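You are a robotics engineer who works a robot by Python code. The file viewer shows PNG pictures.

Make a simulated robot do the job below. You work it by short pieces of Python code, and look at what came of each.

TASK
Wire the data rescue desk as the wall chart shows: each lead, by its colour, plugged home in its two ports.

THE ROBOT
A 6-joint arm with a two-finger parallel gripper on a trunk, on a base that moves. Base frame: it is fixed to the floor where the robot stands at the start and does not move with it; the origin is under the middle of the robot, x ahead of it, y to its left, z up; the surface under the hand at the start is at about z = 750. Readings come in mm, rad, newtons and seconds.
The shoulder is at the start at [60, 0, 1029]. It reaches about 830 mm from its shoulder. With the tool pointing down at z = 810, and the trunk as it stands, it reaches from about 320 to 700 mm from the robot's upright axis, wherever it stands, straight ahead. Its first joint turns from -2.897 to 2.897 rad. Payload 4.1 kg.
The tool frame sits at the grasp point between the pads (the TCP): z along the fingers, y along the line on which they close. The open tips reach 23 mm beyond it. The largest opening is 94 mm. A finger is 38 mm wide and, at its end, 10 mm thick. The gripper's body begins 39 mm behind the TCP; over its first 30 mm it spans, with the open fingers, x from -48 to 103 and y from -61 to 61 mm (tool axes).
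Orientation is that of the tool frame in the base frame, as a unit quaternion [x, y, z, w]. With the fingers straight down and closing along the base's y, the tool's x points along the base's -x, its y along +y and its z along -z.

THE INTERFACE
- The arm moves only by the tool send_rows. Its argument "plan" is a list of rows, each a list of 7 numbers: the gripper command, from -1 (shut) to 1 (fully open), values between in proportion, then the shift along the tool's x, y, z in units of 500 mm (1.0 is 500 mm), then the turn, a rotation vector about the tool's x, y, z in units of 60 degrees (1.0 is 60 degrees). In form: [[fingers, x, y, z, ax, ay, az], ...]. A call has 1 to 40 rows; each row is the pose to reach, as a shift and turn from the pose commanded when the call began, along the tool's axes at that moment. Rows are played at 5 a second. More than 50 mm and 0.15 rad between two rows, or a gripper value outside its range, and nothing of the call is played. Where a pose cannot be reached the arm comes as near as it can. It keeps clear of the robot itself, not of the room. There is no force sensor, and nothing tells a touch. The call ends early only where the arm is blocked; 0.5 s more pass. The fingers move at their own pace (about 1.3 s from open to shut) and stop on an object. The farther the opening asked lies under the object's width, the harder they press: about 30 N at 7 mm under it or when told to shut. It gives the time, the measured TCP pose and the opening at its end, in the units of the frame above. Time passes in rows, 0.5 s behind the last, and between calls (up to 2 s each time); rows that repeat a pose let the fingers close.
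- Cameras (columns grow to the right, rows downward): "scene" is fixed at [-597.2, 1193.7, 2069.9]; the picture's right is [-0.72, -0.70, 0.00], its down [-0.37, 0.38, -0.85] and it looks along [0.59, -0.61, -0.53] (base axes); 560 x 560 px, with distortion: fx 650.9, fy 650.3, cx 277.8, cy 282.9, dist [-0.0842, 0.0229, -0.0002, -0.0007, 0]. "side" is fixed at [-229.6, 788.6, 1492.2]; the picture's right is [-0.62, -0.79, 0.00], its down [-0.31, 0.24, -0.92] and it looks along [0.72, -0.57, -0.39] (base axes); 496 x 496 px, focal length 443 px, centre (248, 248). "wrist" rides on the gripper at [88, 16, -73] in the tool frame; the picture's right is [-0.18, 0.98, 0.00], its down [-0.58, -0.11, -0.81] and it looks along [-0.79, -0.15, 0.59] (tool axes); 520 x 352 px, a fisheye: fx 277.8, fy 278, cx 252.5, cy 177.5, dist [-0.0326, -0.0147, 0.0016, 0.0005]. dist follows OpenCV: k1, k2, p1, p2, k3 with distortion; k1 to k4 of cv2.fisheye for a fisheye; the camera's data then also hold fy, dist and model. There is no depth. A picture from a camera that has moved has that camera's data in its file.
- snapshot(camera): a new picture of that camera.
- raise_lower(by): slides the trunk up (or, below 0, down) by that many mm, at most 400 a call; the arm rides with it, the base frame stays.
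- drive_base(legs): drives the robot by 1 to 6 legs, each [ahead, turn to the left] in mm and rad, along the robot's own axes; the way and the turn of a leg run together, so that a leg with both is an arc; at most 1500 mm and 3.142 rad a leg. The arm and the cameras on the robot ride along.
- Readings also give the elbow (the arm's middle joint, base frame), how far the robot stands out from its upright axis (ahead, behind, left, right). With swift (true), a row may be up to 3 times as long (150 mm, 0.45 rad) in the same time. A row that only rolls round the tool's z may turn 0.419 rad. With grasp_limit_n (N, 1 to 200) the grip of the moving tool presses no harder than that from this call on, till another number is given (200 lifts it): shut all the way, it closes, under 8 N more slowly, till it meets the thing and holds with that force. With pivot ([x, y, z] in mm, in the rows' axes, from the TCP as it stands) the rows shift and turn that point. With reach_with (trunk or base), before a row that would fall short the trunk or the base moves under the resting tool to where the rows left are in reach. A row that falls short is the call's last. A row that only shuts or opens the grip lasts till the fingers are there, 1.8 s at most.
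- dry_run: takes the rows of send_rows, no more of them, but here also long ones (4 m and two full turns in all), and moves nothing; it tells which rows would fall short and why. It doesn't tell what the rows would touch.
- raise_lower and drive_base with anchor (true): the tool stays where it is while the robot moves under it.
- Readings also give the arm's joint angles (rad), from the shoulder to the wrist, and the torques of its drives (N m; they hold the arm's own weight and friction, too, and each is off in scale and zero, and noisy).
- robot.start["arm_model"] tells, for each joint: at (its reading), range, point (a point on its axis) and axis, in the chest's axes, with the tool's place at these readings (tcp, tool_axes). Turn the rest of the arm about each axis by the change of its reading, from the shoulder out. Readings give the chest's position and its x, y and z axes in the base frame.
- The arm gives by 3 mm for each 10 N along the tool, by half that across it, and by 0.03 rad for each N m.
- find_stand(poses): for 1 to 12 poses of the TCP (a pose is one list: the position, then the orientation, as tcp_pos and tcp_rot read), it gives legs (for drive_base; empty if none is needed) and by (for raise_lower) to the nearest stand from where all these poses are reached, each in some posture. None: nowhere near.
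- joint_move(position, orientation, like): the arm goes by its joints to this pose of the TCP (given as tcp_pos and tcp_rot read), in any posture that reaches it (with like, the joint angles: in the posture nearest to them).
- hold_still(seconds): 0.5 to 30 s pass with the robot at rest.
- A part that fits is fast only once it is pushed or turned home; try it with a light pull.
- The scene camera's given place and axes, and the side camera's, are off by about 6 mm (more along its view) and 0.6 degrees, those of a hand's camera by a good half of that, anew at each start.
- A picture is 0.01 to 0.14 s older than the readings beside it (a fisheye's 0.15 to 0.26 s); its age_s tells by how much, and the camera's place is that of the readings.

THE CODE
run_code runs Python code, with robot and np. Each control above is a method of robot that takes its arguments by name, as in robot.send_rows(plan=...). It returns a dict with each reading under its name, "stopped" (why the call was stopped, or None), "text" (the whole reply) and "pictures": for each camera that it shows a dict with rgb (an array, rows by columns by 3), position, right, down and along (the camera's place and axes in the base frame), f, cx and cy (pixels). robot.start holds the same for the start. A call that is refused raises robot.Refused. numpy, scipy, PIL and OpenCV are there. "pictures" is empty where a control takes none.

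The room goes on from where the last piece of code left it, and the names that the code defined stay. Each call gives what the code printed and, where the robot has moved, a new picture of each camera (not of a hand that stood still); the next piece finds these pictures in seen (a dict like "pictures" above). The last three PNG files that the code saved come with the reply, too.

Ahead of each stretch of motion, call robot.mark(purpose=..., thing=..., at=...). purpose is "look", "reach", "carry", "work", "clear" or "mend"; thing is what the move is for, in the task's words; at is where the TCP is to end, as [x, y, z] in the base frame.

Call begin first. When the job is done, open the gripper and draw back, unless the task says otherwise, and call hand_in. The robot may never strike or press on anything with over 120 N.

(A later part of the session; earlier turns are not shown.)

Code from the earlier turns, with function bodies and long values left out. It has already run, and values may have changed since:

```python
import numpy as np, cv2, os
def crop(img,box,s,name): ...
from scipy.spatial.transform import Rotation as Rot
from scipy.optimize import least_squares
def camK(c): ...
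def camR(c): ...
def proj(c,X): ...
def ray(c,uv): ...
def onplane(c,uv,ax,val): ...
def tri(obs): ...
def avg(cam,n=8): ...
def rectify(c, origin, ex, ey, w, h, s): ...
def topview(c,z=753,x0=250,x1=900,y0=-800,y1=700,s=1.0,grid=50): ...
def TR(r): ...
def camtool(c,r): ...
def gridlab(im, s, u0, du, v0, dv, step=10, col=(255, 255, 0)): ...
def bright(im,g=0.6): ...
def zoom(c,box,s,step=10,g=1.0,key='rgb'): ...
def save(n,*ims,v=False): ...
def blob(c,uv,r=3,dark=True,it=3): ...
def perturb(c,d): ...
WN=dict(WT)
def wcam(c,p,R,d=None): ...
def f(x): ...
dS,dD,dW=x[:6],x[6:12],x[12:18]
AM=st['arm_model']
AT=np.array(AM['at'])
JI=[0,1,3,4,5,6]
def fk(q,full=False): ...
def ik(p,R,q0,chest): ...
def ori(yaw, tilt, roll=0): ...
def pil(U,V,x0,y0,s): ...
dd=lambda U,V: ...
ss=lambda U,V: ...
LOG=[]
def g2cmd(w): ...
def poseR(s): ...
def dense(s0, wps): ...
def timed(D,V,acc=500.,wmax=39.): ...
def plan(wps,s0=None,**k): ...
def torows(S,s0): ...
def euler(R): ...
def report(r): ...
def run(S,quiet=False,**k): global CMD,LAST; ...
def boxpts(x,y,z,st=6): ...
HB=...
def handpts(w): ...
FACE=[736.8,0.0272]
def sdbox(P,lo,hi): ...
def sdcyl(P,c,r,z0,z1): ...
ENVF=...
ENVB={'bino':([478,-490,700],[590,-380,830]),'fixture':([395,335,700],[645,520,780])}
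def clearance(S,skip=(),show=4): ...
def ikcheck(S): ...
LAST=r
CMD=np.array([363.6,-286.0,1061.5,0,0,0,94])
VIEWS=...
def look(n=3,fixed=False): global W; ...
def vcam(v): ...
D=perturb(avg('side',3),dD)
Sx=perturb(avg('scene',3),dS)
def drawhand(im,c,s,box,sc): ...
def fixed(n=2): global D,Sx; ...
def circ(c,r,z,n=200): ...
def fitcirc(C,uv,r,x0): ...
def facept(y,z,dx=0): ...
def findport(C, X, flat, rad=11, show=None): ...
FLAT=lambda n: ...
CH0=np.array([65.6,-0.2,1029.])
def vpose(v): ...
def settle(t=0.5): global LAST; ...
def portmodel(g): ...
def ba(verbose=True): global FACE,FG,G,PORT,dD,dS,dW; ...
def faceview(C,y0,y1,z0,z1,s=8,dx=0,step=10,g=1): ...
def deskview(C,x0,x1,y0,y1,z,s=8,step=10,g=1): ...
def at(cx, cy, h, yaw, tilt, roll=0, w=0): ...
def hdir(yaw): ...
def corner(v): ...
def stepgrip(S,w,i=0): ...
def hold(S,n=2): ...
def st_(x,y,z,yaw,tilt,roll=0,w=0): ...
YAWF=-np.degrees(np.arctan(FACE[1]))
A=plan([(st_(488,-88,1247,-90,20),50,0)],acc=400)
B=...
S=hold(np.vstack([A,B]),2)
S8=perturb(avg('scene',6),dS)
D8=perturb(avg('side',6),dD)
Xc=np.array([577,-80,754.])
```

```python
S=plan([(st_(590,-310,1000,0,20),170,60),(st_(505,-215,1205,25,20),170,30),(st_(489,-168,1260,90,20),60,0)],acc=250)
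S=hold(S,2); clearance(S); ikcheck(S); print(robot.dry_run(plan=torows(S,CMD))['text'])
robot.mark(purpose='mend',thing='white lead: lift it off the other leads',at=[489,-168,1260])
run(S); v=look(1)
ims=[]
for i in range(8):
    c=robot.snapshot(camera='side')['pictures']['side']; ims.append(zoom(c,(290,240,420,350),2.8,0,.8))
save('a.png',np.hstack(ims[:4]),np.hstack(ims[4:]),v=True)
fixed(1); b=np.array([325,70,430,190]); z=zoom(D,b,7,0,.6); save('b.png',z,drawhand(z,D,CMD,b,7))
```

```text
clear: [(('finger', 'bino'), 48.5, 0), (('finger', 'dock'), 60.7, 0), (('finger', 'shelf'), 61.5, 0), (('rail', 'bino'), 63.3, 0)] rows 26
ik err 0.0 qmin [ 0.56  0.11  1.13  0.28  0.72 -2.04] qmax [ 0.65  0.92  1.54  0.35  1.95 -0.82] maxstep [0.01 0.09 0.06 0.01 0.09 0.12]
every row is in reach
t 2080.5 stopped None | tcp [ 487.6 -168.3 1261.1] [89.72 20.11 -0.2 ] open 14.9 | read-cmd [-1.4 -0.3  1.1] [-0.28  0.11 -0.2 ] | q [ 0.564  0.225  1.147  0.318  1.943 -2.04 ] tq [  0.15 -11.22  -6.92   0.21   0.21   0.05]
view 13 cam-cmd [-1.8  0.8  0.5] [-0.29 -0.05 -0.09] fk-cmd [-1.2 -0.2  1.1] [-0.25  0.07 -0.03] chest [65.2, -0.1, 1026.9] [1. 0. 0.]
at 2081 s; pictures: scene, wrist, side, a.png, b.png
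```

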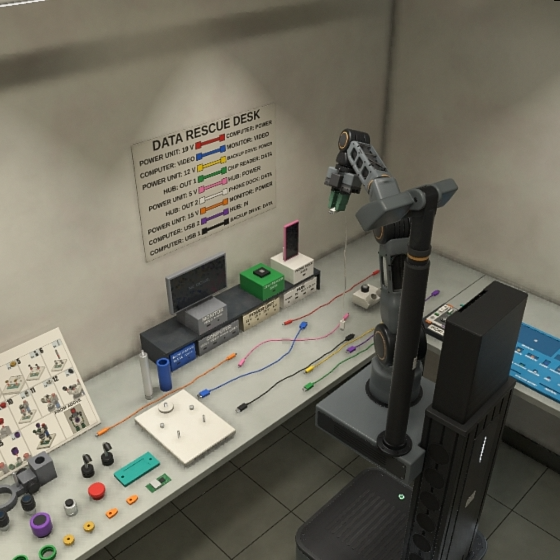

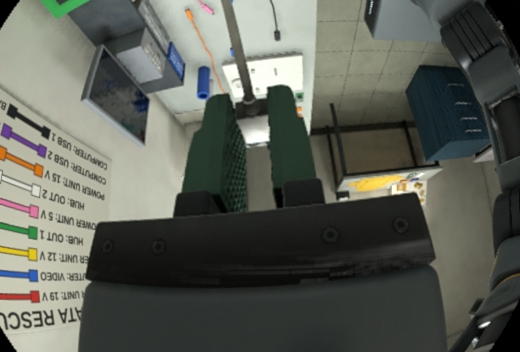

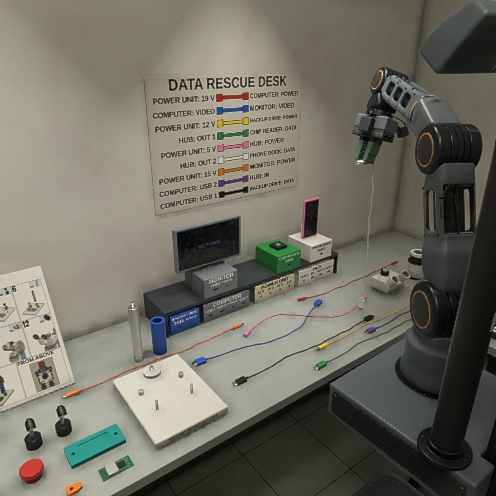

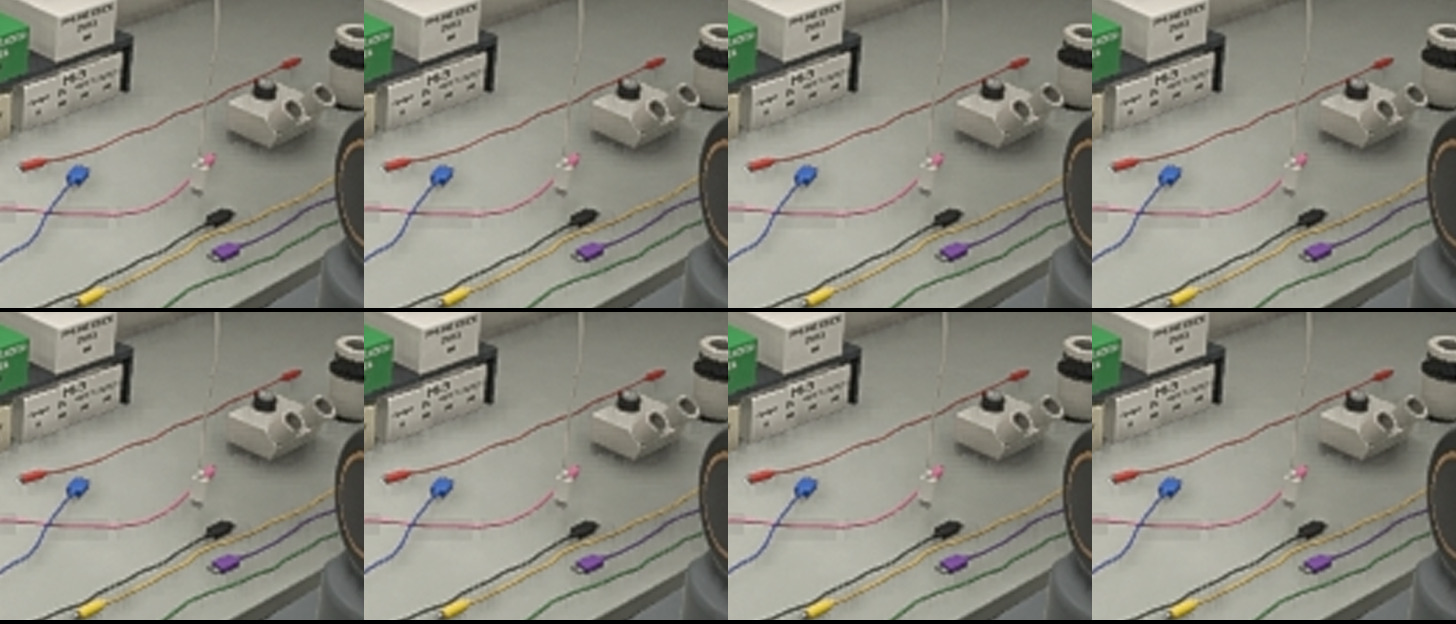

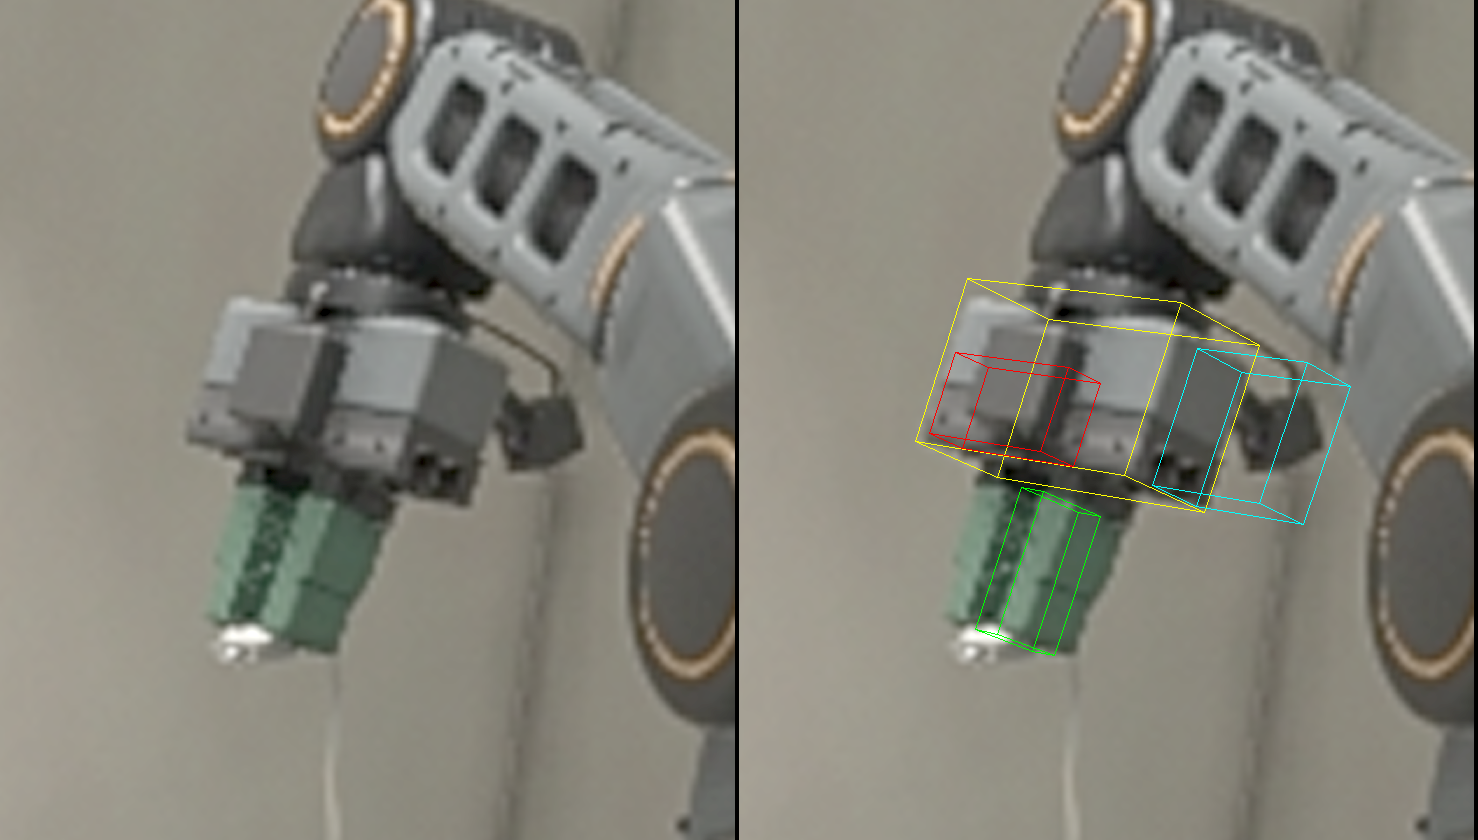

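```python
p,R=vpose(v)
def camt(c,p,R):
    d=dict(c); d['position']=R.T@(c['position']-p)
    for k in('right','down','along'): d[k]=R.T@c[k]
    return d
DT=camt(D,p,R)
save('a.png',*[gridlab(bright(rectify(DT,[xx,-70,-120],[0,1,0],[0,0,1],140,170,3.5),.6),3.5,-70,1,-120,1,10) for xx in(-48,-27,-19)])
save('b.png',zoom(D,(345,285,385,325),12,5,.8),zoom(Sx,(322,305,362,345),12,5,.8),zoom(W,(225,80,285,160),6,10,.7))
for z in(750,765,780,795): print(z,np.round(onplane(D,[360.5,309.5],2,z)))
```

```text
750 [[ 503. -247.  750.]]
765 [[ 488. -226.  765.]]
780 [[ 473. -205.  780.]]
795 [[ 458. -184.  795.]]
at 2081 s; pictures: a.png, b.png
```

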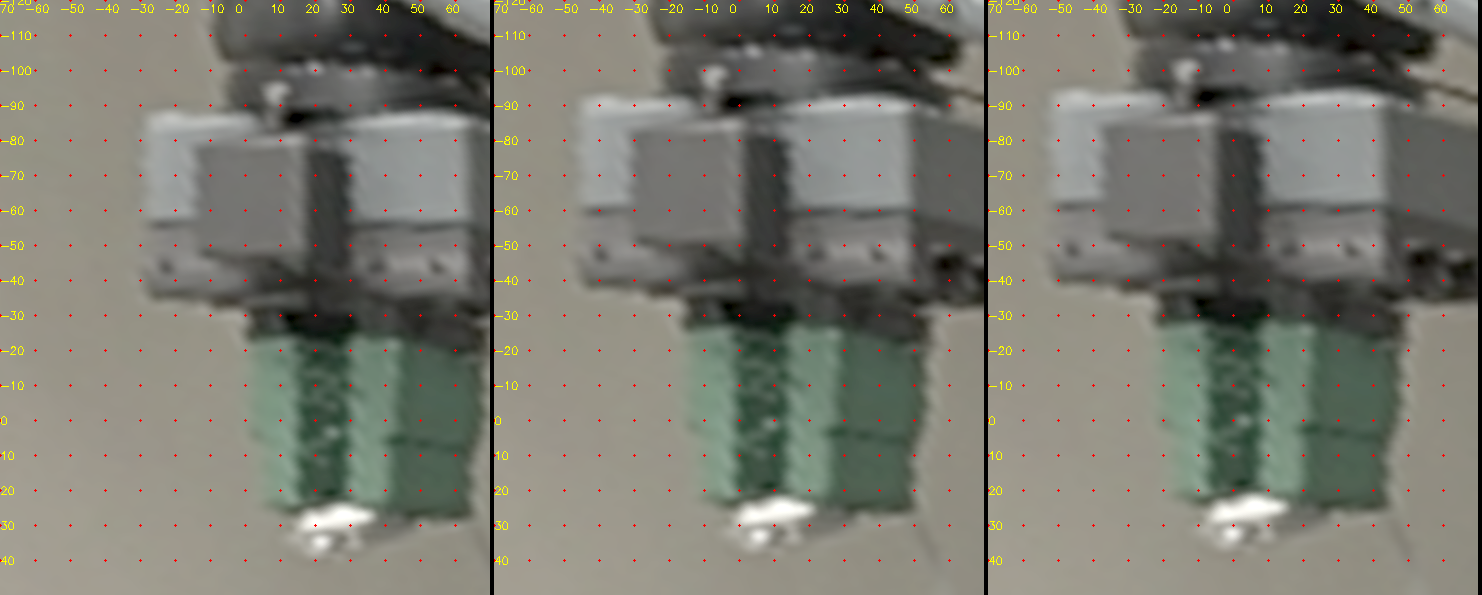

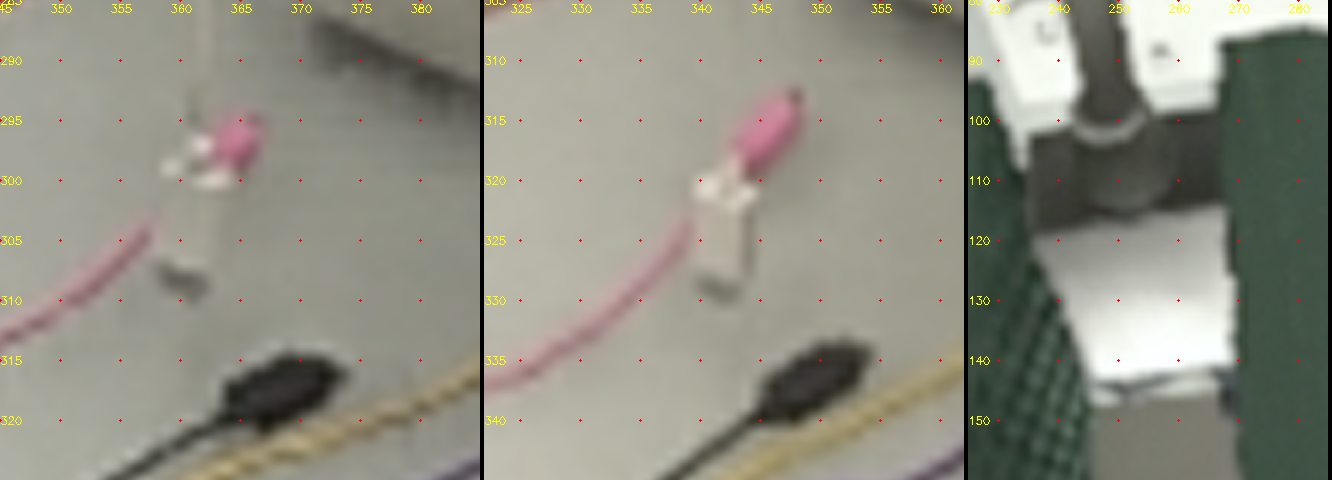

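```python
HB['bulge']=boxpts((-48,-27),(-16,16),(-82,-47)); ENVF['shelf']=([-4,-386,820],[145,314,831]); ENVF['lower']=([0,-386,700],[145,314,821]); ENVB['fixture']=([385,347,700],[645,530,778])
y0=-215
wp=[(st_(489,-160,1243,90,20),60,8)]+[(st_(489+14*d/498,y0+d+10,774+h,90,20),sp,40) for h,d,sp in((445,130,130),(400,205,170),(300,315,190),(200,392,190),(100,455,150))]+[(at(503,278,26,90,20),110,12),(at(503,285,0.3,90,20),50,0)]
S=hold(plan(wp,acc=300),1); clearance(S); ikcheck(S)
robot.mark(purpose='carry',thing='white lead: lay it straight in the empty strip until its turn',at=S[-1][:3].tolist())
run(S); v=look(1); fixed(1)
save('a.png',topview(Sx,754,330,800,-450,450,1.6),topview(D,754,330,800,-450,450,1.6),v=True)
```

```text
clear: [(('finger', 'table'), 0.3, 25), (('finger', 'fixture'), 26.3, 25), (('cam', 'table'), 46.4, 25), (('rail', 'table'), 55.8, 25)] rows 27
ik err 0.0 qmin [-0.56 -0.01  1.17  0.31  0.43 -2.04] qmax [ 0.56  0.79  2.01  0.76  1.93 -1.54] maxstep [0.07 0.07 0.08 0.04 0.1  0.05]
t 2087.0 stopped None | tcp [501.8 295.  778.4] [ 9.024e+01  1.987e+01 -4.000e-02] open 14.9 | read-cmd [-1.2  0.  -0.3] [ 0.24 -0.13 -0.04] | q [-0.555  0.792  1.838  0.764  0.433 -1.707] tq [ -0.23 -15.31  -4.76   0.07   0.02  -0.02]
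view 14 cam-cmd [-0.7  0.2  0.1] [ 0.15 -0.12 -0.  ] fk-cmd [ 0.1 -0.6  1.5] [ 0.2  -0.03 -0.09] chest [65.2, 0.0, 1026.9] [1. 0. 0.]
at 2087 s; pictures: scene, wrist, side, a.png
```

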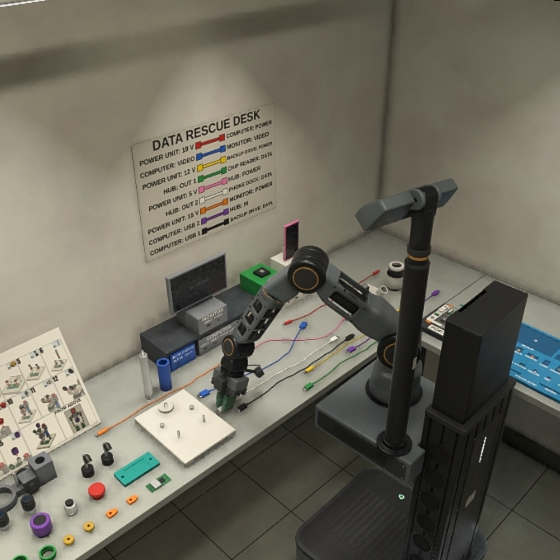

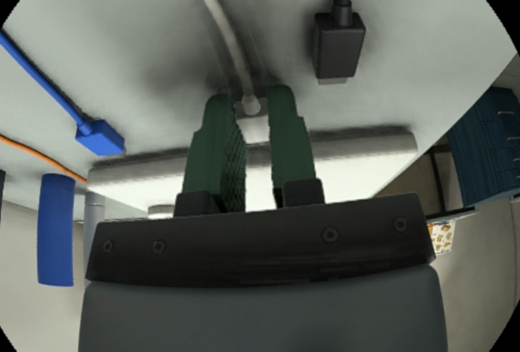

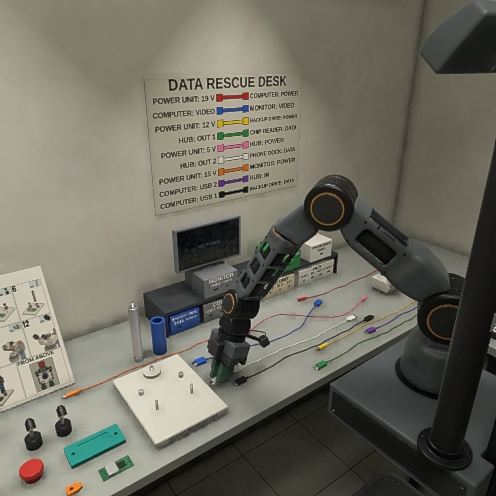

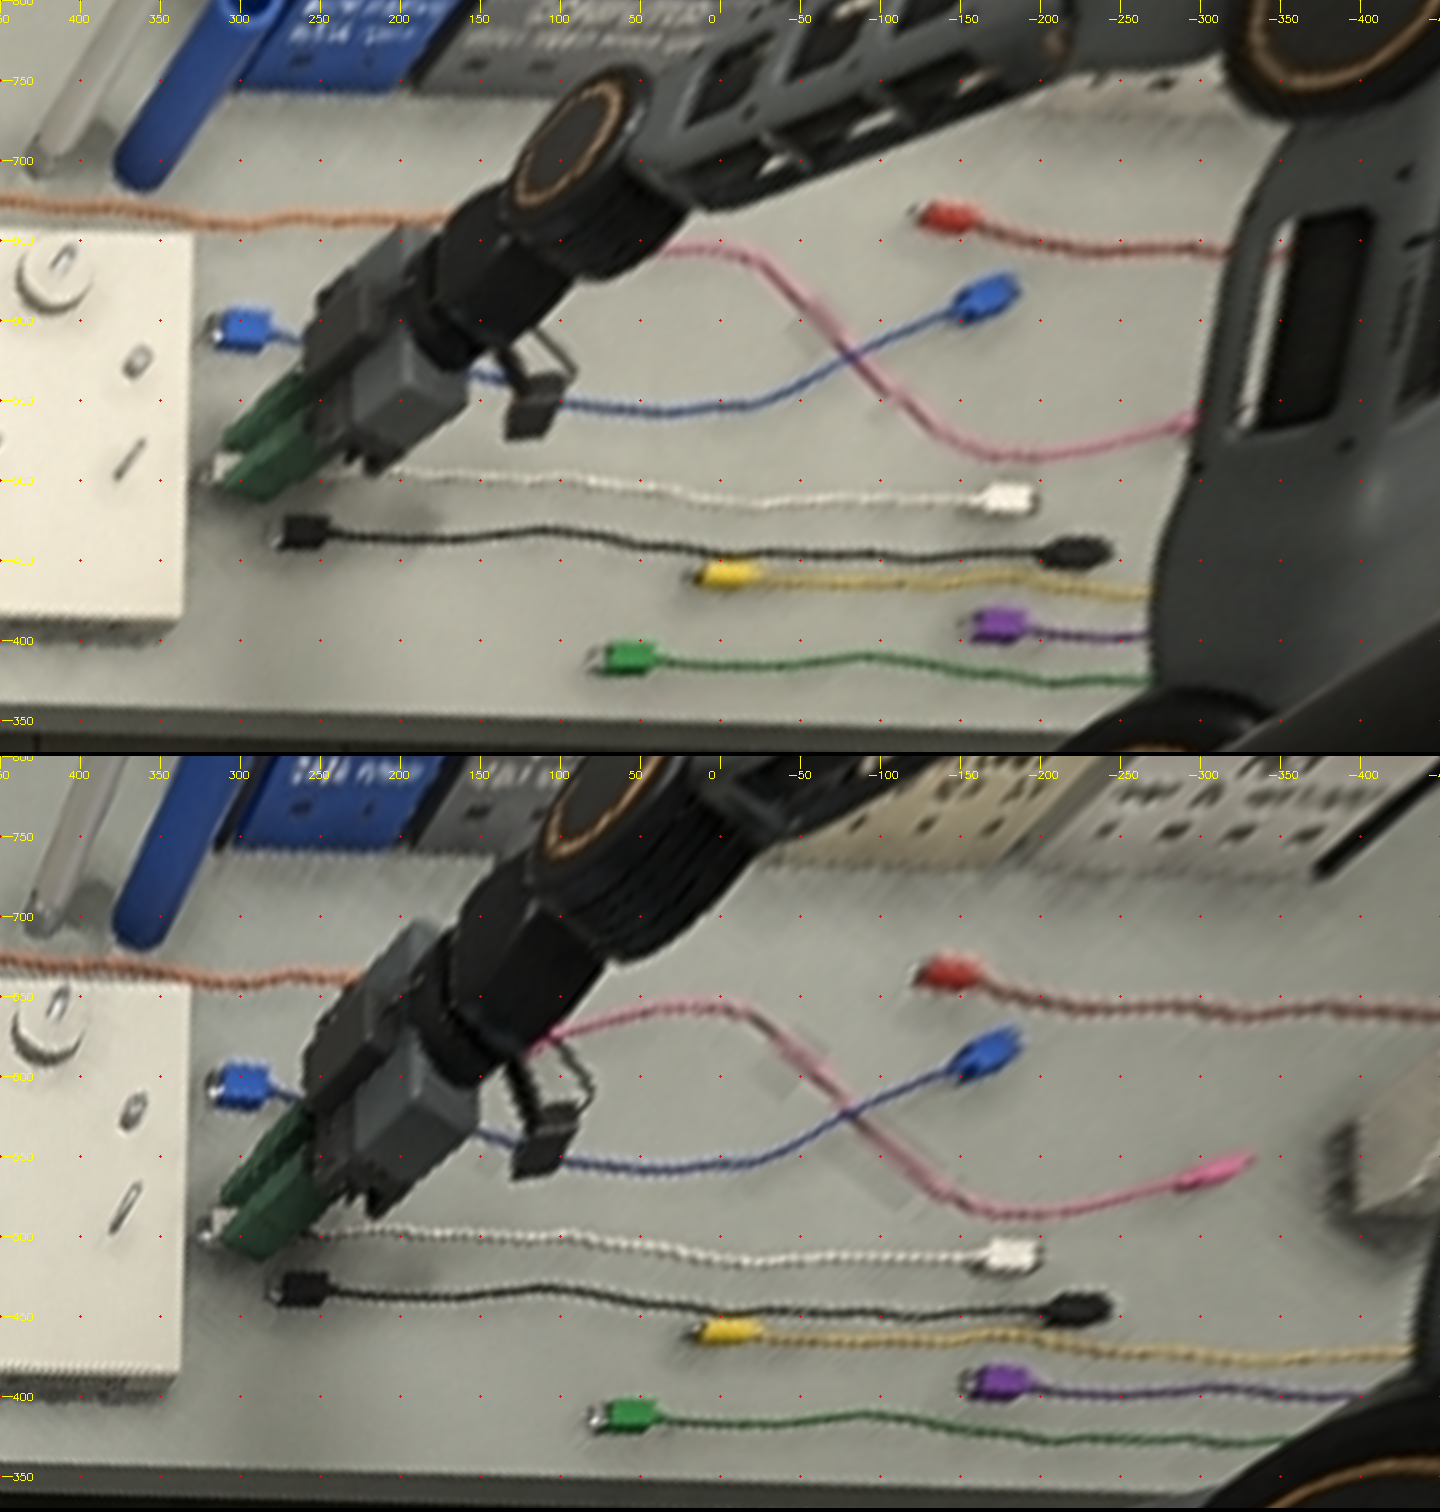

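```python
def opn(w): s=CMD.copy(); s[6]=w; return s
s=opn(30)
B=plan([(at(510,280,45,85,20,0,30),150,20),(at(590,230,95,0,21,0,30),220,50),(at(662,150,55,-85,22,0,30),200,15),(at(664,147,28,-88,22,0,30),90,0)],s0=s)
clearance(B); ikcheck(B)
robot.mark(purpose='clear',thing='white lead',at=at(510,280,45,85,20)[:3].tolist())
run(np.vstack([s,B[:3]]),quiet=True) if False else None
robot.mark(purpose='reach',thing='orange lead, right plug (after letting white go)',at=at(664,147,0,-88,22)[:3].tolist())
run(hold(np.vstack([s,B]),1)); v=look(); C=vcam(v); fixed(1)
u=proj(C,[577,-80,754])[0]; print(u)
save('a.png',zoom(W,(170,0,330,130),6,10,.8),deskview(C,640,690,85,165,755.8,8,5))
save('b.png',zoom(W,(int(u[0])-40,int(u[1])-30,int(u[0])+40,int(u[1])+30),12,0,.9))
```

```text
clear: [(('finger', 'table'), 9.8, 0), (('finger', 'fixture'), 26.9, 0), (('rail', 'shelf'), 28.1, 25), (('rail', 'monbase'), 31.0, 25)] rows 26
ik err 0.0 qmin [-0.55  0.61  1.2  -0.54  0.31 -1.66] qmax [-0.36  1.05  1.89  0.74  1.07  2.13] maxstep [0.02 0.07 0.06 0.16 0.06 0.27]
t 2093.2 stopped None | tcp [665.5 138.  807.9] [-8.801e+01  2.194e+01  3.000e-02] open 29.9 | read-cmd [ 1.2 -0.   1.2] [-0.01 -0.06  0.03] | q [-0.361  1.047  1.196 -0.419  1.065  2.133] tq [  0.25 -18.57  -6.48  -0.4    0.33  -0.07]
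view 15 cam-cmd [ 0.8 -1.3 -0.1] [-0.04 -0.16  0.07] fk-cmd [ 1.4 -1.6  1.6] [0.02 0.04 0.1 ] chest [65.3, -0.1, 1026.9] [ 1.e+00  0.e+00 -1.e-04]
[203.75579967 178.14080144]
at 2093 s; pictures: scene, wrist, side, a.png, b.png
```

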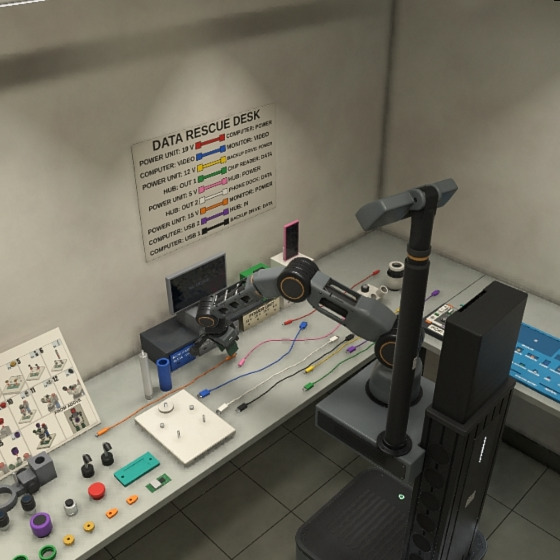

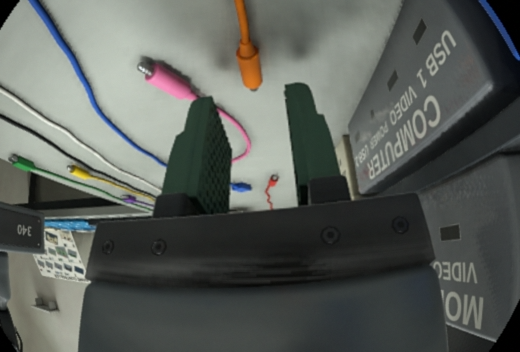

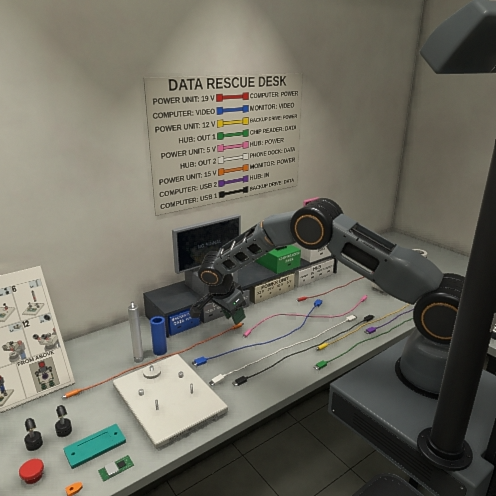

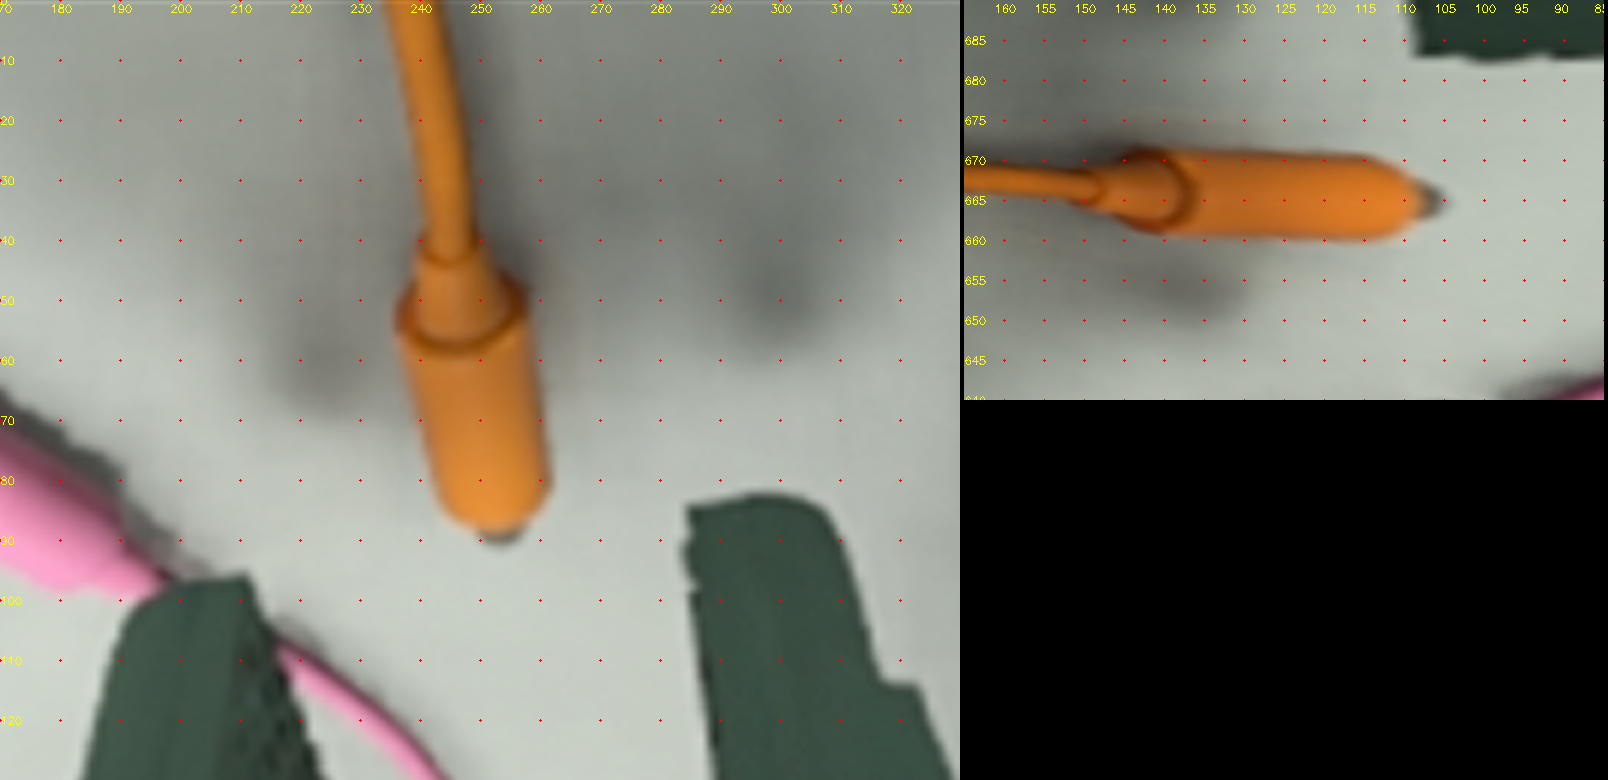

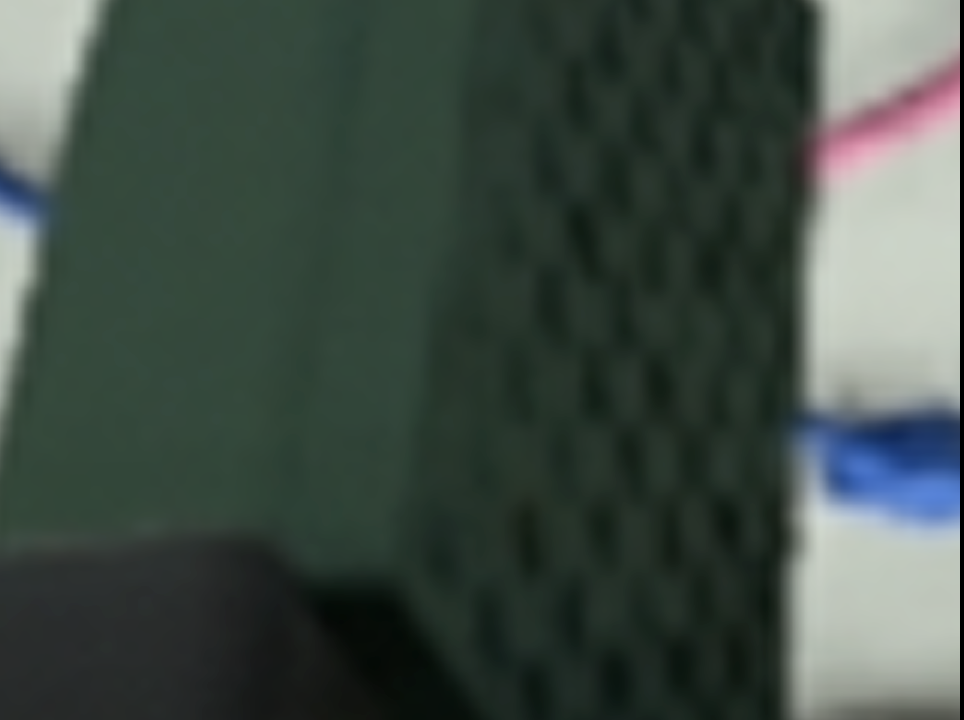

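```python
AP0=np.array(AM['point']); AX0=np.array(AM['axis']); TCP0=np.array(AM['tcp']); TAX0=np.array(AM['tool_axes']).T
KX=np.zeros(36+6+3)
def fkx(Q,x):
    Q=np.atleast_2d(Q); n=len(Q); R=np.tile(np.eye(3),(n,1,1)); t=np.zeros((n,3))
    for k,i in enumerate(JI):
        a=AX0[i]+x[6*k+3:6*k+6]; a/=np.linalg.norm(a); P_=AP0[i]+x[6*k:6*k+3]
        Ri=Rot.from_rotvec(np.outer(Q[:,i]-AT[i],a)).as_matrix(); t=np.einsum('nij,nj->ni',R,P_-Ri@P_)+t; R=R@Ri
    return R@(TCP0+x[36:39])+t+x[42:45], R@(Rot.from_rotvec(x[39:42]).as_matrix()@TAX0)
def fitarm():
    global KX
    seenq={}; 
    for c,r in LOG: seenq[tuple(r['joint angles'])+tuple(r['tcp_pos'])]=r
    rs=list(seenq.values()); Q=np.array([r['joint angles'] for r in rs]); Pp=np.array([r['tcp_pos'] for r in rs]); Rr=Rot.from_quat([r['tcp_rot'] for r in rs])
    vs=list({tuple(v['r']['joint angles']):v for v in VIEWS[2:]}.values()); Q2=np.array([v['r']['joint angles'] for v in vs]); P2=np.array([v['pc'] for v in vs])
    def f(x):
        p,R=fkx(Q,x); p2,R2=fkx(Q2,x)
        pr=np.r_[np.tile([1.5]*3+[.002]*3,6),[1]*3,[.002]*3,[2]*3]
        return np.r_[((p+CH0-Pp)/.7).ravel(),((Rot.from_matrix(R)*Rr.inv()).as_rotvec()/.0015).ravel(),((p2+CH0-P2)/.8).ravel(),x/pr]
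    f0=f(np.zeros(45)); o=least_squares(f,KX,x_scale='jac'); KX=o.x; n=len(rs)
    print('arm fit',n,len(vs),'pos rms',(f0[:3*n].std()*.7).round(2),'->',(o.fun[:3*n].std()*.7).round(2),'rot',(o.fun[3*n:6*n].std()*.0015).round(4),'cam',(o.fun[6*n:6*n+3*len(vs)].std()*.8).round(2))
    for v in VIEWS:
        p,R=fkx(np.array(v['r']['joint angles']),KX); v['pf'],v['Rf']=p[0],R[0]
fitarm()
def look(n=3):
    global W
    W=avg('wrist',n); v=dict(c=W,cmd=CMD.copy(),r={a:b for a,b in LAST.items() if a!='pictures'}); VIEWS.append(v)
    Rt=camR(W).T@camR(WN); v['Rc']=Rt; v['pc']=W['position']-Rt@WN['position']
    p,R=fkx(np.array(LAST['joint angles']),KX); v['pf'],v['Rf']=p[0],R[0]
    print('view',len(VIEWS)-1,'cam-cmd',np.round(v['pc']-CMD[:3],1),'fk-cmd',np.round(p[0]+CH0-CMD[:3],1),np.round((euler(R[0])-CMD[3:6]+180)%360-180,2))
    return v
def addports(v,ns,show=None):
    C=vcam(v); v.setdefault('obs',{})
    for n in ns:
        o=findport(C,PORT[n],FLAT(n),show=show)
        if o is None: print(n,'none'); continue
        ok=abs(o[2][0]-(13.6 if FLAT(n) else 6.8))<(2.2 if 'VID' in n else 1.0) and abs(o[2][1]-(5.9 if FLAT(n) else 6.8))<0.9
        print(n,np.round(o[1]-PORT[n],2)[1:],o[2],'' if ok else 'REJECT',end=' | ')
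        if ok: v['obs'][n]=o[0]
    print()
sh=[]
addports(VIEWS[8],['H_O1','H_O2'],sh); addports(VIEWS[12],['H_O1','H_IN','H_PWR','PU4','DOCK','CHIP'],sh); addports(VIEWS[15],['C_USBa','C_VID','M_VID'],sh)
ba()
save('c.png',np.hstack(sh[:6]),np.hstack(sh[6:]),v=True)
```

```text
arm fit 25 13 pos rms 0.53 -> 0.44 rot 0.0011 cam 0.72
H_O1 [-0.12 -0.45] [13.6  6. ]  | H_O2 [-0.75 -0.51] [13.2  6.3]  | 
H_O1 [ 0.96 -0.18] [13.6  5.9]  | H_IN [ 1.07 -0.18] [13.6  5.9]  | H_PWR [ 1.2  -0.14] [6.8 6.6]  | PU4 [ 1.39 -0.17] [6.8 6.7]  | DOCK [ 0.96 -0.27] [13.5  5.8]  | CHIP [ 1.55 -0.15] [12.  5.] REJECT | 
C_USBa [-0.14 -3.6 ] [12.8  5.2]  | C_VID [-0.23 -4.02] [14.5  5.3]  | M_VID [-0.3  -4.94] [14.7  5.3]  | 
mount [-1.99 -1.6  -0.64] [-0.18  0.04 -0.04] sd [0.53 0.21 0.78] [0.06 0.07 0.06] fingers [18.69 18.29 22.78  0.81] rms 1.06
G [0.029, 40.944, 771.026, 852.897, -0.061, 273.287, 0.067, 165.839, 0.182, -25.533, 0.283, -217.22, 0.223, 144.966, 0.48, -145.033, 0.373, -294.498] sd [0.0, 0.1, 0.86, 0.85, 0.62, 0.92, 0.38, 0.71, 0.43, 0.59, 0.52, 0.43, 0.44, 0.76, 0.58, 0.68, 0.66, 0.46]
(['BD_DATA', 'C_USBa', 'C_VID', 'PU4', 'H_PWR', 'H_O2', 'M_VID'], [[-0.2, -0.0], [-0.3, 0.1], [-0.0, 0.1], [0.2, -0.0], [0.2, -0.0], [0.2, -0.1], [-0.4, -0.0]], array([ 0.1,  0.1, -0.1]))
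(['BD_DATA', 'BD_PWR', 'C_USBa', 'C_VID', 'C_PWR', 'PU4', 'H_PWR', 'H_O2', 'M_VID', 'M_PWR', 'CHIP', 'DOCK'], [[0.1, -0.0], [0.2, 2.8], [-0.1, 0.0], [0.0, 0.0], [0.1, 0.1], [0.2, -0.1], [0.1, -0.0], [-0.1, -0.1], [-0.1, -0.1], [-0.1, -0.0], [-0.1, -0.0], [-0.0, -0.1]], array([-0.5,  0.6, -0.4]))
(['C_VID', 'C_PWR', 'C_USBb', 'PU1', 'PU2', 'PU3', 'H_PWR', 'H_O2', 'DOCK'], [[0.1, -0.0], [-0.1, -0.1], [0.0, -0.0], [-0.0, -0.1], [-0.0, -0.0], [0.0, -0.0], [-0.1, 0.1], [-0.0, 0.1], [0.1, 0.1]], array([-0.1, -0.6,  0.4]))
(['H_PWR', 'H_IN', 'H_O1'], [[-0.2, 0.1], [0.0, -0.1], [0.1, -0.1]], array([ 0. , -0. , -0.2]))
(['H_IN', 'H_O1', 'H_O2'], [[0.0, -0.4], [-0.0, 0.5], [0.1, 0.0]], array([0. , 0.2, 0.1]))
(['H_O1', 'H_O2'], [[-0.1, 0.1], [0.1, -0.1]], array([-0.1, -0.1,  0.1]))
(['H_O1', 'H_IN', 'H_PWR', 'PU4', 'DOCK'], [[0.0, 0.0], [-0.0, 0.0], [-0.1, -0.0], [-0.1, -0.0], [-0.1, -0.1]], array([ 0.1, -0.7, -0.4]))
(['C_USBa', 'C_VID', 'M_VID'], [[-0.3, -0.1], [0.2, 0.0], [0.1, 0.3]], array([-0.1,  0.2,  4.2]))
[[0.0, -0.3], [0.2, -0.3], [0.5, -0.8], [-0.1, 0.9], [0.2, -0.5], [0.4, 0.4], [0.2, 0.5], [-0.1, -0.6], [-0.1, 2.4]]
at 2093 s; pictures: c.png
```

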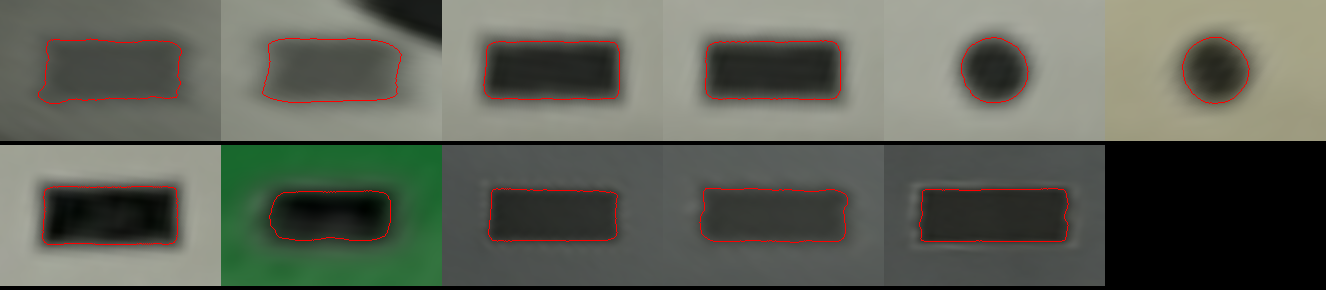

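```python
del VIEWS[15]['obs']; settle(); v=look(); addports(v,['C_USBa','C_VID','M_VID']); ba(False); print(v['dp'],np.degrees(v['dr'])); C=vcam(v)
save('a.png',zoom(W,(170,0,330,130),6,10,.8),deskview(C,640,690,85,165,755.8,8,5))
```

```text
t 2093.7 stopped None | tcp [665.2 138.1 807.9] [-87.85  21.94  -0.  ] open 29.9 | read-cmd [0.9 0.1 1.2] [ 0.15 -0.06 -0.  ] | q [-0.361  1.047  1.197 -0.419  1.065  2.133] tq [  0.17 -19.02  -6.22  -0.48   0.25   0.  ]
view 16 cam-cmd [ 0.5 -1.3 -0.1] fk-cmd [ 0.7 -1.4  0.5] [ 0.04  0.08 -0.01]
C_USBa [-0.47 -0.51] [13.   5.3]  | C_VID [-1.03 -0.51] [14.6  5.4]  | M_VID [-0.76  0.66] [14.9  5.5]  | 
mount [-1.78 -1.67 -0.58] [-0.18  0.02 -0.12] sd [0.51 0.2  0.76] [0.06 0.07 0.06] fingers [18.81 18.28 22.88  0.82] rms 0.72
G [0.027, 40.964, 771.099, 853.217, -0.547, 274.039, -0.507, 166.55, -0.405, -24.955, -0.338, -216.779, -0.4, 145.857, -0.26, -144.387, -0.489, -294.053] sd [0.0, 0.1, 0.82, 0.8, 0.6, 0.85, 0.35, 0.63, 0.41, 0.54, 0.49, 0.4, 0.41, 0.68, 0.54, 0.64, 0.62, 0.43]
[-0.06595952  0.07578454 -0.08771772] [5.03729949e-05 4.02369035e-03 3.10790095e-03]
at 2094 s; pictures: scene, wrist, side, a.png
```

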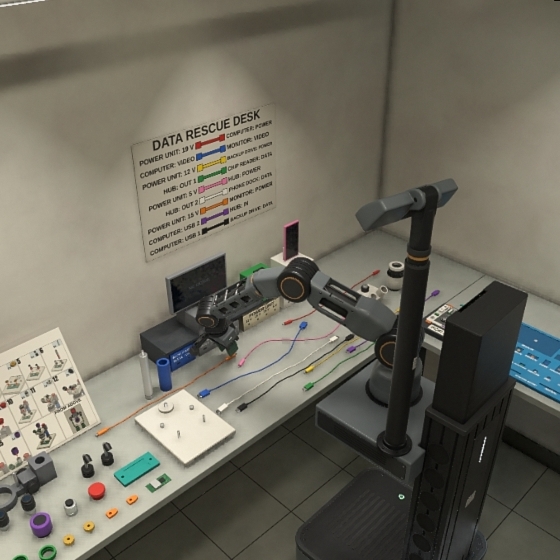

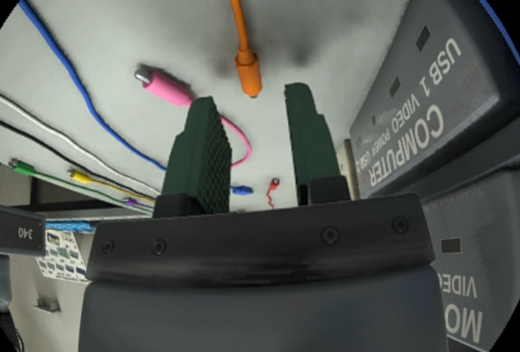

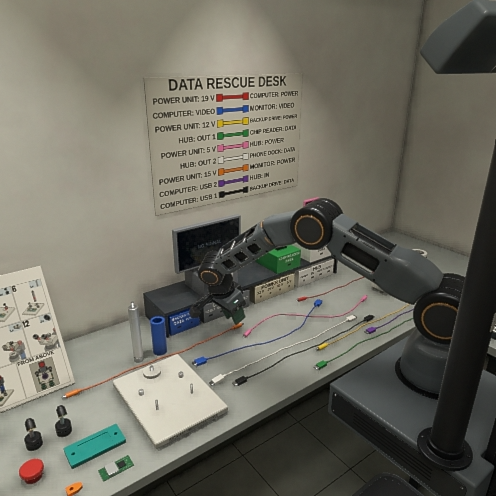

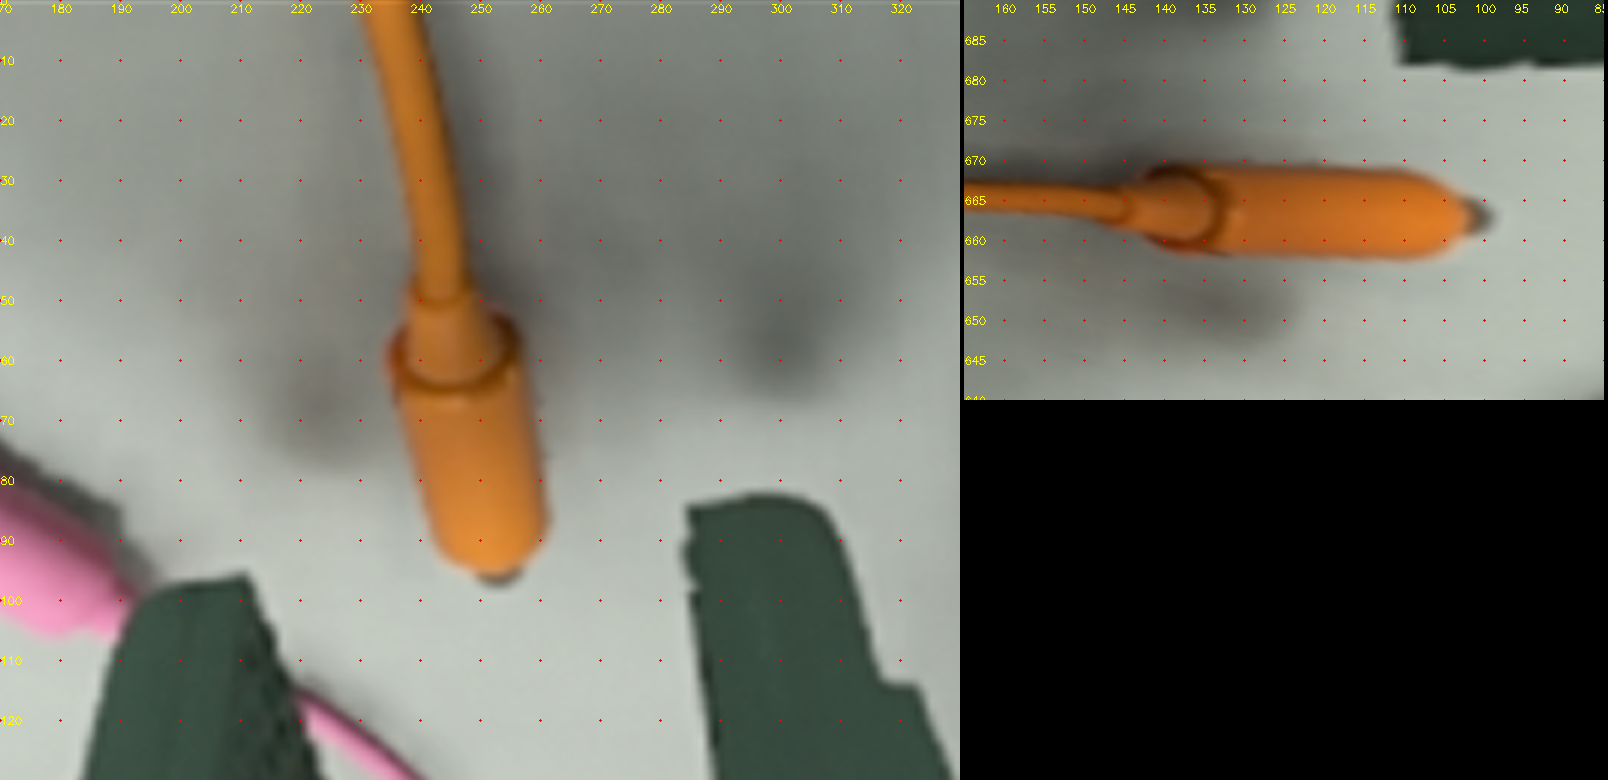

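```python
DIM={'bar':dict(L=28,w=10.6,t=10.6,tw=5.4,tt=5.4,tl=8),'usb':dict(L=28,w=16,t=8,tw=12,tt=4.5,tl=8.5),'vid':dict(L=26,w=19,t=10,tw=14,tt=4.5,tl=8)}
def plugR(yaw,pitch=0,roll=0): return Rot.from_euler('ZYX',[yaw,-pitch,roll],degrees=True).as_matrix()
def plugedges(kind,cp,d=None,tip=False):
    # cp: camera place in the plug's frame (origin: centre of the body's front, x forward). list of (name, polyline)
    d=d or DIM[kind]; L,w,t=d['L'],d['w']/2,d['t']/2; ln=lambda a,b,n=14:np.linspace(a,b,n); E=[]
    if kind=='bar':
        def cyl(r,x0,x1,nm):
            a0=np.arctan2(cp[2],cp[1]); da=np.arccos(min(1,r/np.hypot(cp[1],cp[2])))
            for s_,k in((-1,'a'),(1,'b')): a=a0+s_*da; E.append((nm+'side'+k,ln([x0,r*np.cos(a),r*np.sin(a)],[x1,r*np.cos(a),r*np.sin(a)])))
            a=np.linspace(a0-da,a0+da,16)
            for x,k in((x0,'rear'),(x1,'front')): E.append((nm+k,np.c_[np.full(16,x),r*np.cos(a),r*np.sin(a)]))
        cyl(w,-L,0,'')
        if tip: cyl(d['tw']/2,0,d['tl'],'tip')
    else:
        def box(w,t,x0,x1,nm):
            E.append((nm+'rear',ln([x0,-w,t],[x0,w,t]))); E.append((nm+'front',ln([x1,-w,t],[x1,w,t])))
            for s_,k in((-1,'a'),(1,'b')):
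                E.append((nm+'side'+k,ln([x0,s_*w,t],[x1,s_*w,t])))
                if cp[0]<x0 or s_*cp[1]>w: E.append((nm+'post'+k,ln([x0,s_*w,-t],[x0,s_*w,t],6)))
                if s_*cp[1]>w+3: E.append((nm+'low'+k,ln([x0,s_*w,-t],[x1,s_*w,-t]))); E.append((nm+'fpost'+k,ln([x1,s_*w,-t],[x1,s_*w,t],6)))
                if cp[0]<x0 and not nm: E.append(('bottom'+k,ln([x0,s_*w,-t],[x0,s_*w*.55,-t],5)))
        box(w,t,-L,0,'')
        if tip: box(d['tw']/2,d['tt']/2,0,d['tl'],'tip')
    return E
def fingermask(w,m=1):
    Wt=perturb(WN,dW); Wt.update({k:W[k] for k in('f','fy','cx','cy','dist','model')}); M=np.zeros((352,520),np.uint8)
    for s_ in(-1,1):
        for (y0,y1,z0,z1) in((w/2+.2,w/2+11,0,23),(w/2+.2,w/2+15,-39,0)):
            V=np.array([[x,s_*y,z] for x in(-18.5,18.8) for y in(y0,y1) for z in(z0,z1)])
            cv2.fillConvexPoly(M,cv2.convexHull(np.round(proj(Wt,V)*8).astype(np.int32)),1,shift=3)
    M[205:]=1
    return cv2.dilate(M,np.ones((2*m+1,2*m+1),np.uint8))
def plugpix(C,kind,P6,d=None,tip=False):
    R=plugR(*P6[3:6]); cp=R.T@(C['position']-P6[:3]); return [(n,proj(C,e@R.T+P6[:3])) for n,e in plugedges(kind,cp,d,tip)]
def fitplug(C,kind,P6,w,free=(0,1,3),dims=(),use=None,win=(3,1.5,1),prior=None,ontable=True):
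    from scipy.ndimage import map_coordinates
    img=cv2.GaussianBlur(C['rgbf'],(0,0),.5); img=np.sqrt(np.clip(img,0,None)+4); M=fingermask(w); P6=np.array(P6,float); d=dict(DIM[kind]); P00=P6.copy()
    def mk(x):
        P_=P6.copy(); P_[list(free)]=x[:len(free)]; dd=dict(d)
        for k,val in zip(dims,x[len(free):]): dd[k]=val
        if kind=='bar': dd['t']=dd['w']
        if ontable and dims: P_[2]+=(dd['t']-d['t'])/2
        return P_,dd
    def pts(x):
        P_,dd=mk(x); E=[(n,e) for n,e in plugpix(C,kind,P_,dd) if use is None or n in use]
        U=np.vstack([e[1:-1] for n,e in E]); T=np.vstack([e[2:]-e[:-2] for n,e in E]); T/=np.linalg.norm(T,axis=1,keepdims=True)+1e-9
        return U,np.c_[-T[:,1],T[:,0]],sum([[n]*(len(e)-2) for n,e in E],[])
    x=np.r_[P6[list(free)],[d[k] for k in dims]]
    for wn in win:
        U,N,nm=pts(x); t=np.arange(-wn,wn+.01,.1); S_=U[:,None]+t[None,:,None]*N[:,None]
        sm=lambda A:np.stack([map_coordinates(img[...,c],[A[...,1],A[...,0]],order=3,mode='nearest') for c in range(3)],-1)
        g=np.linalg.norm(sm(S_+.5*N[:,None])-sm(S_-.5*N[:,None]),axis=2); k=np.argmax(g*np.exp(-.5*(t/(1.5*wn))**2),1); gm=g[np.arange(len(g)),k]
        Q=U+t[k][:,None]*N; ij=np.clip(np.round(Q).astype(int),0,[519,351])
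        ok=(M[ij[:,1],ij[:,0]]==0)&(k>0)&(k<len(t)-1)&(gm>.2)&(Q[:,1]>1); wt=np.minimum(gm,1.0)*ok
        def f(x):
            u=pts(x)[0]
            if len(u)!=len(Q): return np.full(len(Q)+len(free),5.)
            pr=(x[:len(free)]-P00[list(free)])/np.array(prior) *.3 if prior is not None else np.zeros(len(free))
            return np.r_[((u-Q)*N).sum(1)*wt,pr]
        o=least_squares(f,x,loss='soft_l1',f_scale=.3,diff_step=1e-5); x=o.x
    res=((pts(x)[0]-Q)*N).sum(1); nm=np.array(nm)
    print('plug',np.round(mk(x)[0],2),{k:round(mk(x)[1][k],2) for k in dims},{str(n):(int((ok&(nm==n)).sum()),round(float(res[ok&(nm==n)].mean()),2)) for n in dict.fromkeys(nm) if (ok&(nm==n)).any()})
    return mk(x)
def drawplug(C,kind,P6,d=None,box=None,s=9,g=.75,ports=(),side=True):
    E=plugpix(C,kind,np.array(P6,float),d,True); A=np.vstack([e for n,e in E])
    if box is None: box=(int(A[:,0].min())-14,int(A[:,1].min())-16,int(A[:,0].max())+14,int(A[:,1].max())+14)
    im=zoom(C,box,s,0,g); raw=im.copy()
    for n,e in E: cv2.polylines(im,[np.round((e-box[:2])*s).astype(np.int32)],False,(255,255,0) if n.startswith('tip') else (0,255,255),1)
    for n in ports:
        a=np.linspace(0,2*np.pi,30); sh_=np.c_[np.array([-1,1,1,-1,-1])*(7.4 if 'VID' in n else 6.5),np.array([-1,-1,1,1,-1])*2.65] if FLAT(n) else np.c_[3.1*np.cos(a),3.1*np.sin(a)]
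        e=proj(C,PORT[n]+sh_[:,:1]*np.array([FACE[1],1,0])+sh_[:,1:]*np.array([0,0,1.])); cv2.polylines(im,[np.round((e-box[:2])*s).astype(np.int32)],False,(255,0,255),1)
    return np.hstack([gridlab(raw,s,box[0],1,box[1],1,10),im]) if side else im
P6,d_=fitplug(C,'bar',[663.2,109.5,750.6+5.3,-91.5,0,0],30,dims=('L','w'))
save('a.png',drawplug(C,'bar',P6,d_,s=11))
```

```text
plug [663.43 112.08 756.15 -91.44   0.     0.  ] {'L': np.float64(27.53), 'w': np.float64(11.09)} {'sidea': (12, 0.04), 'sideb': (12, -0.01), 'rear': (14, -0.01), 'front': (14, -0.02)}
at 2094 s; pictures: a.png
```

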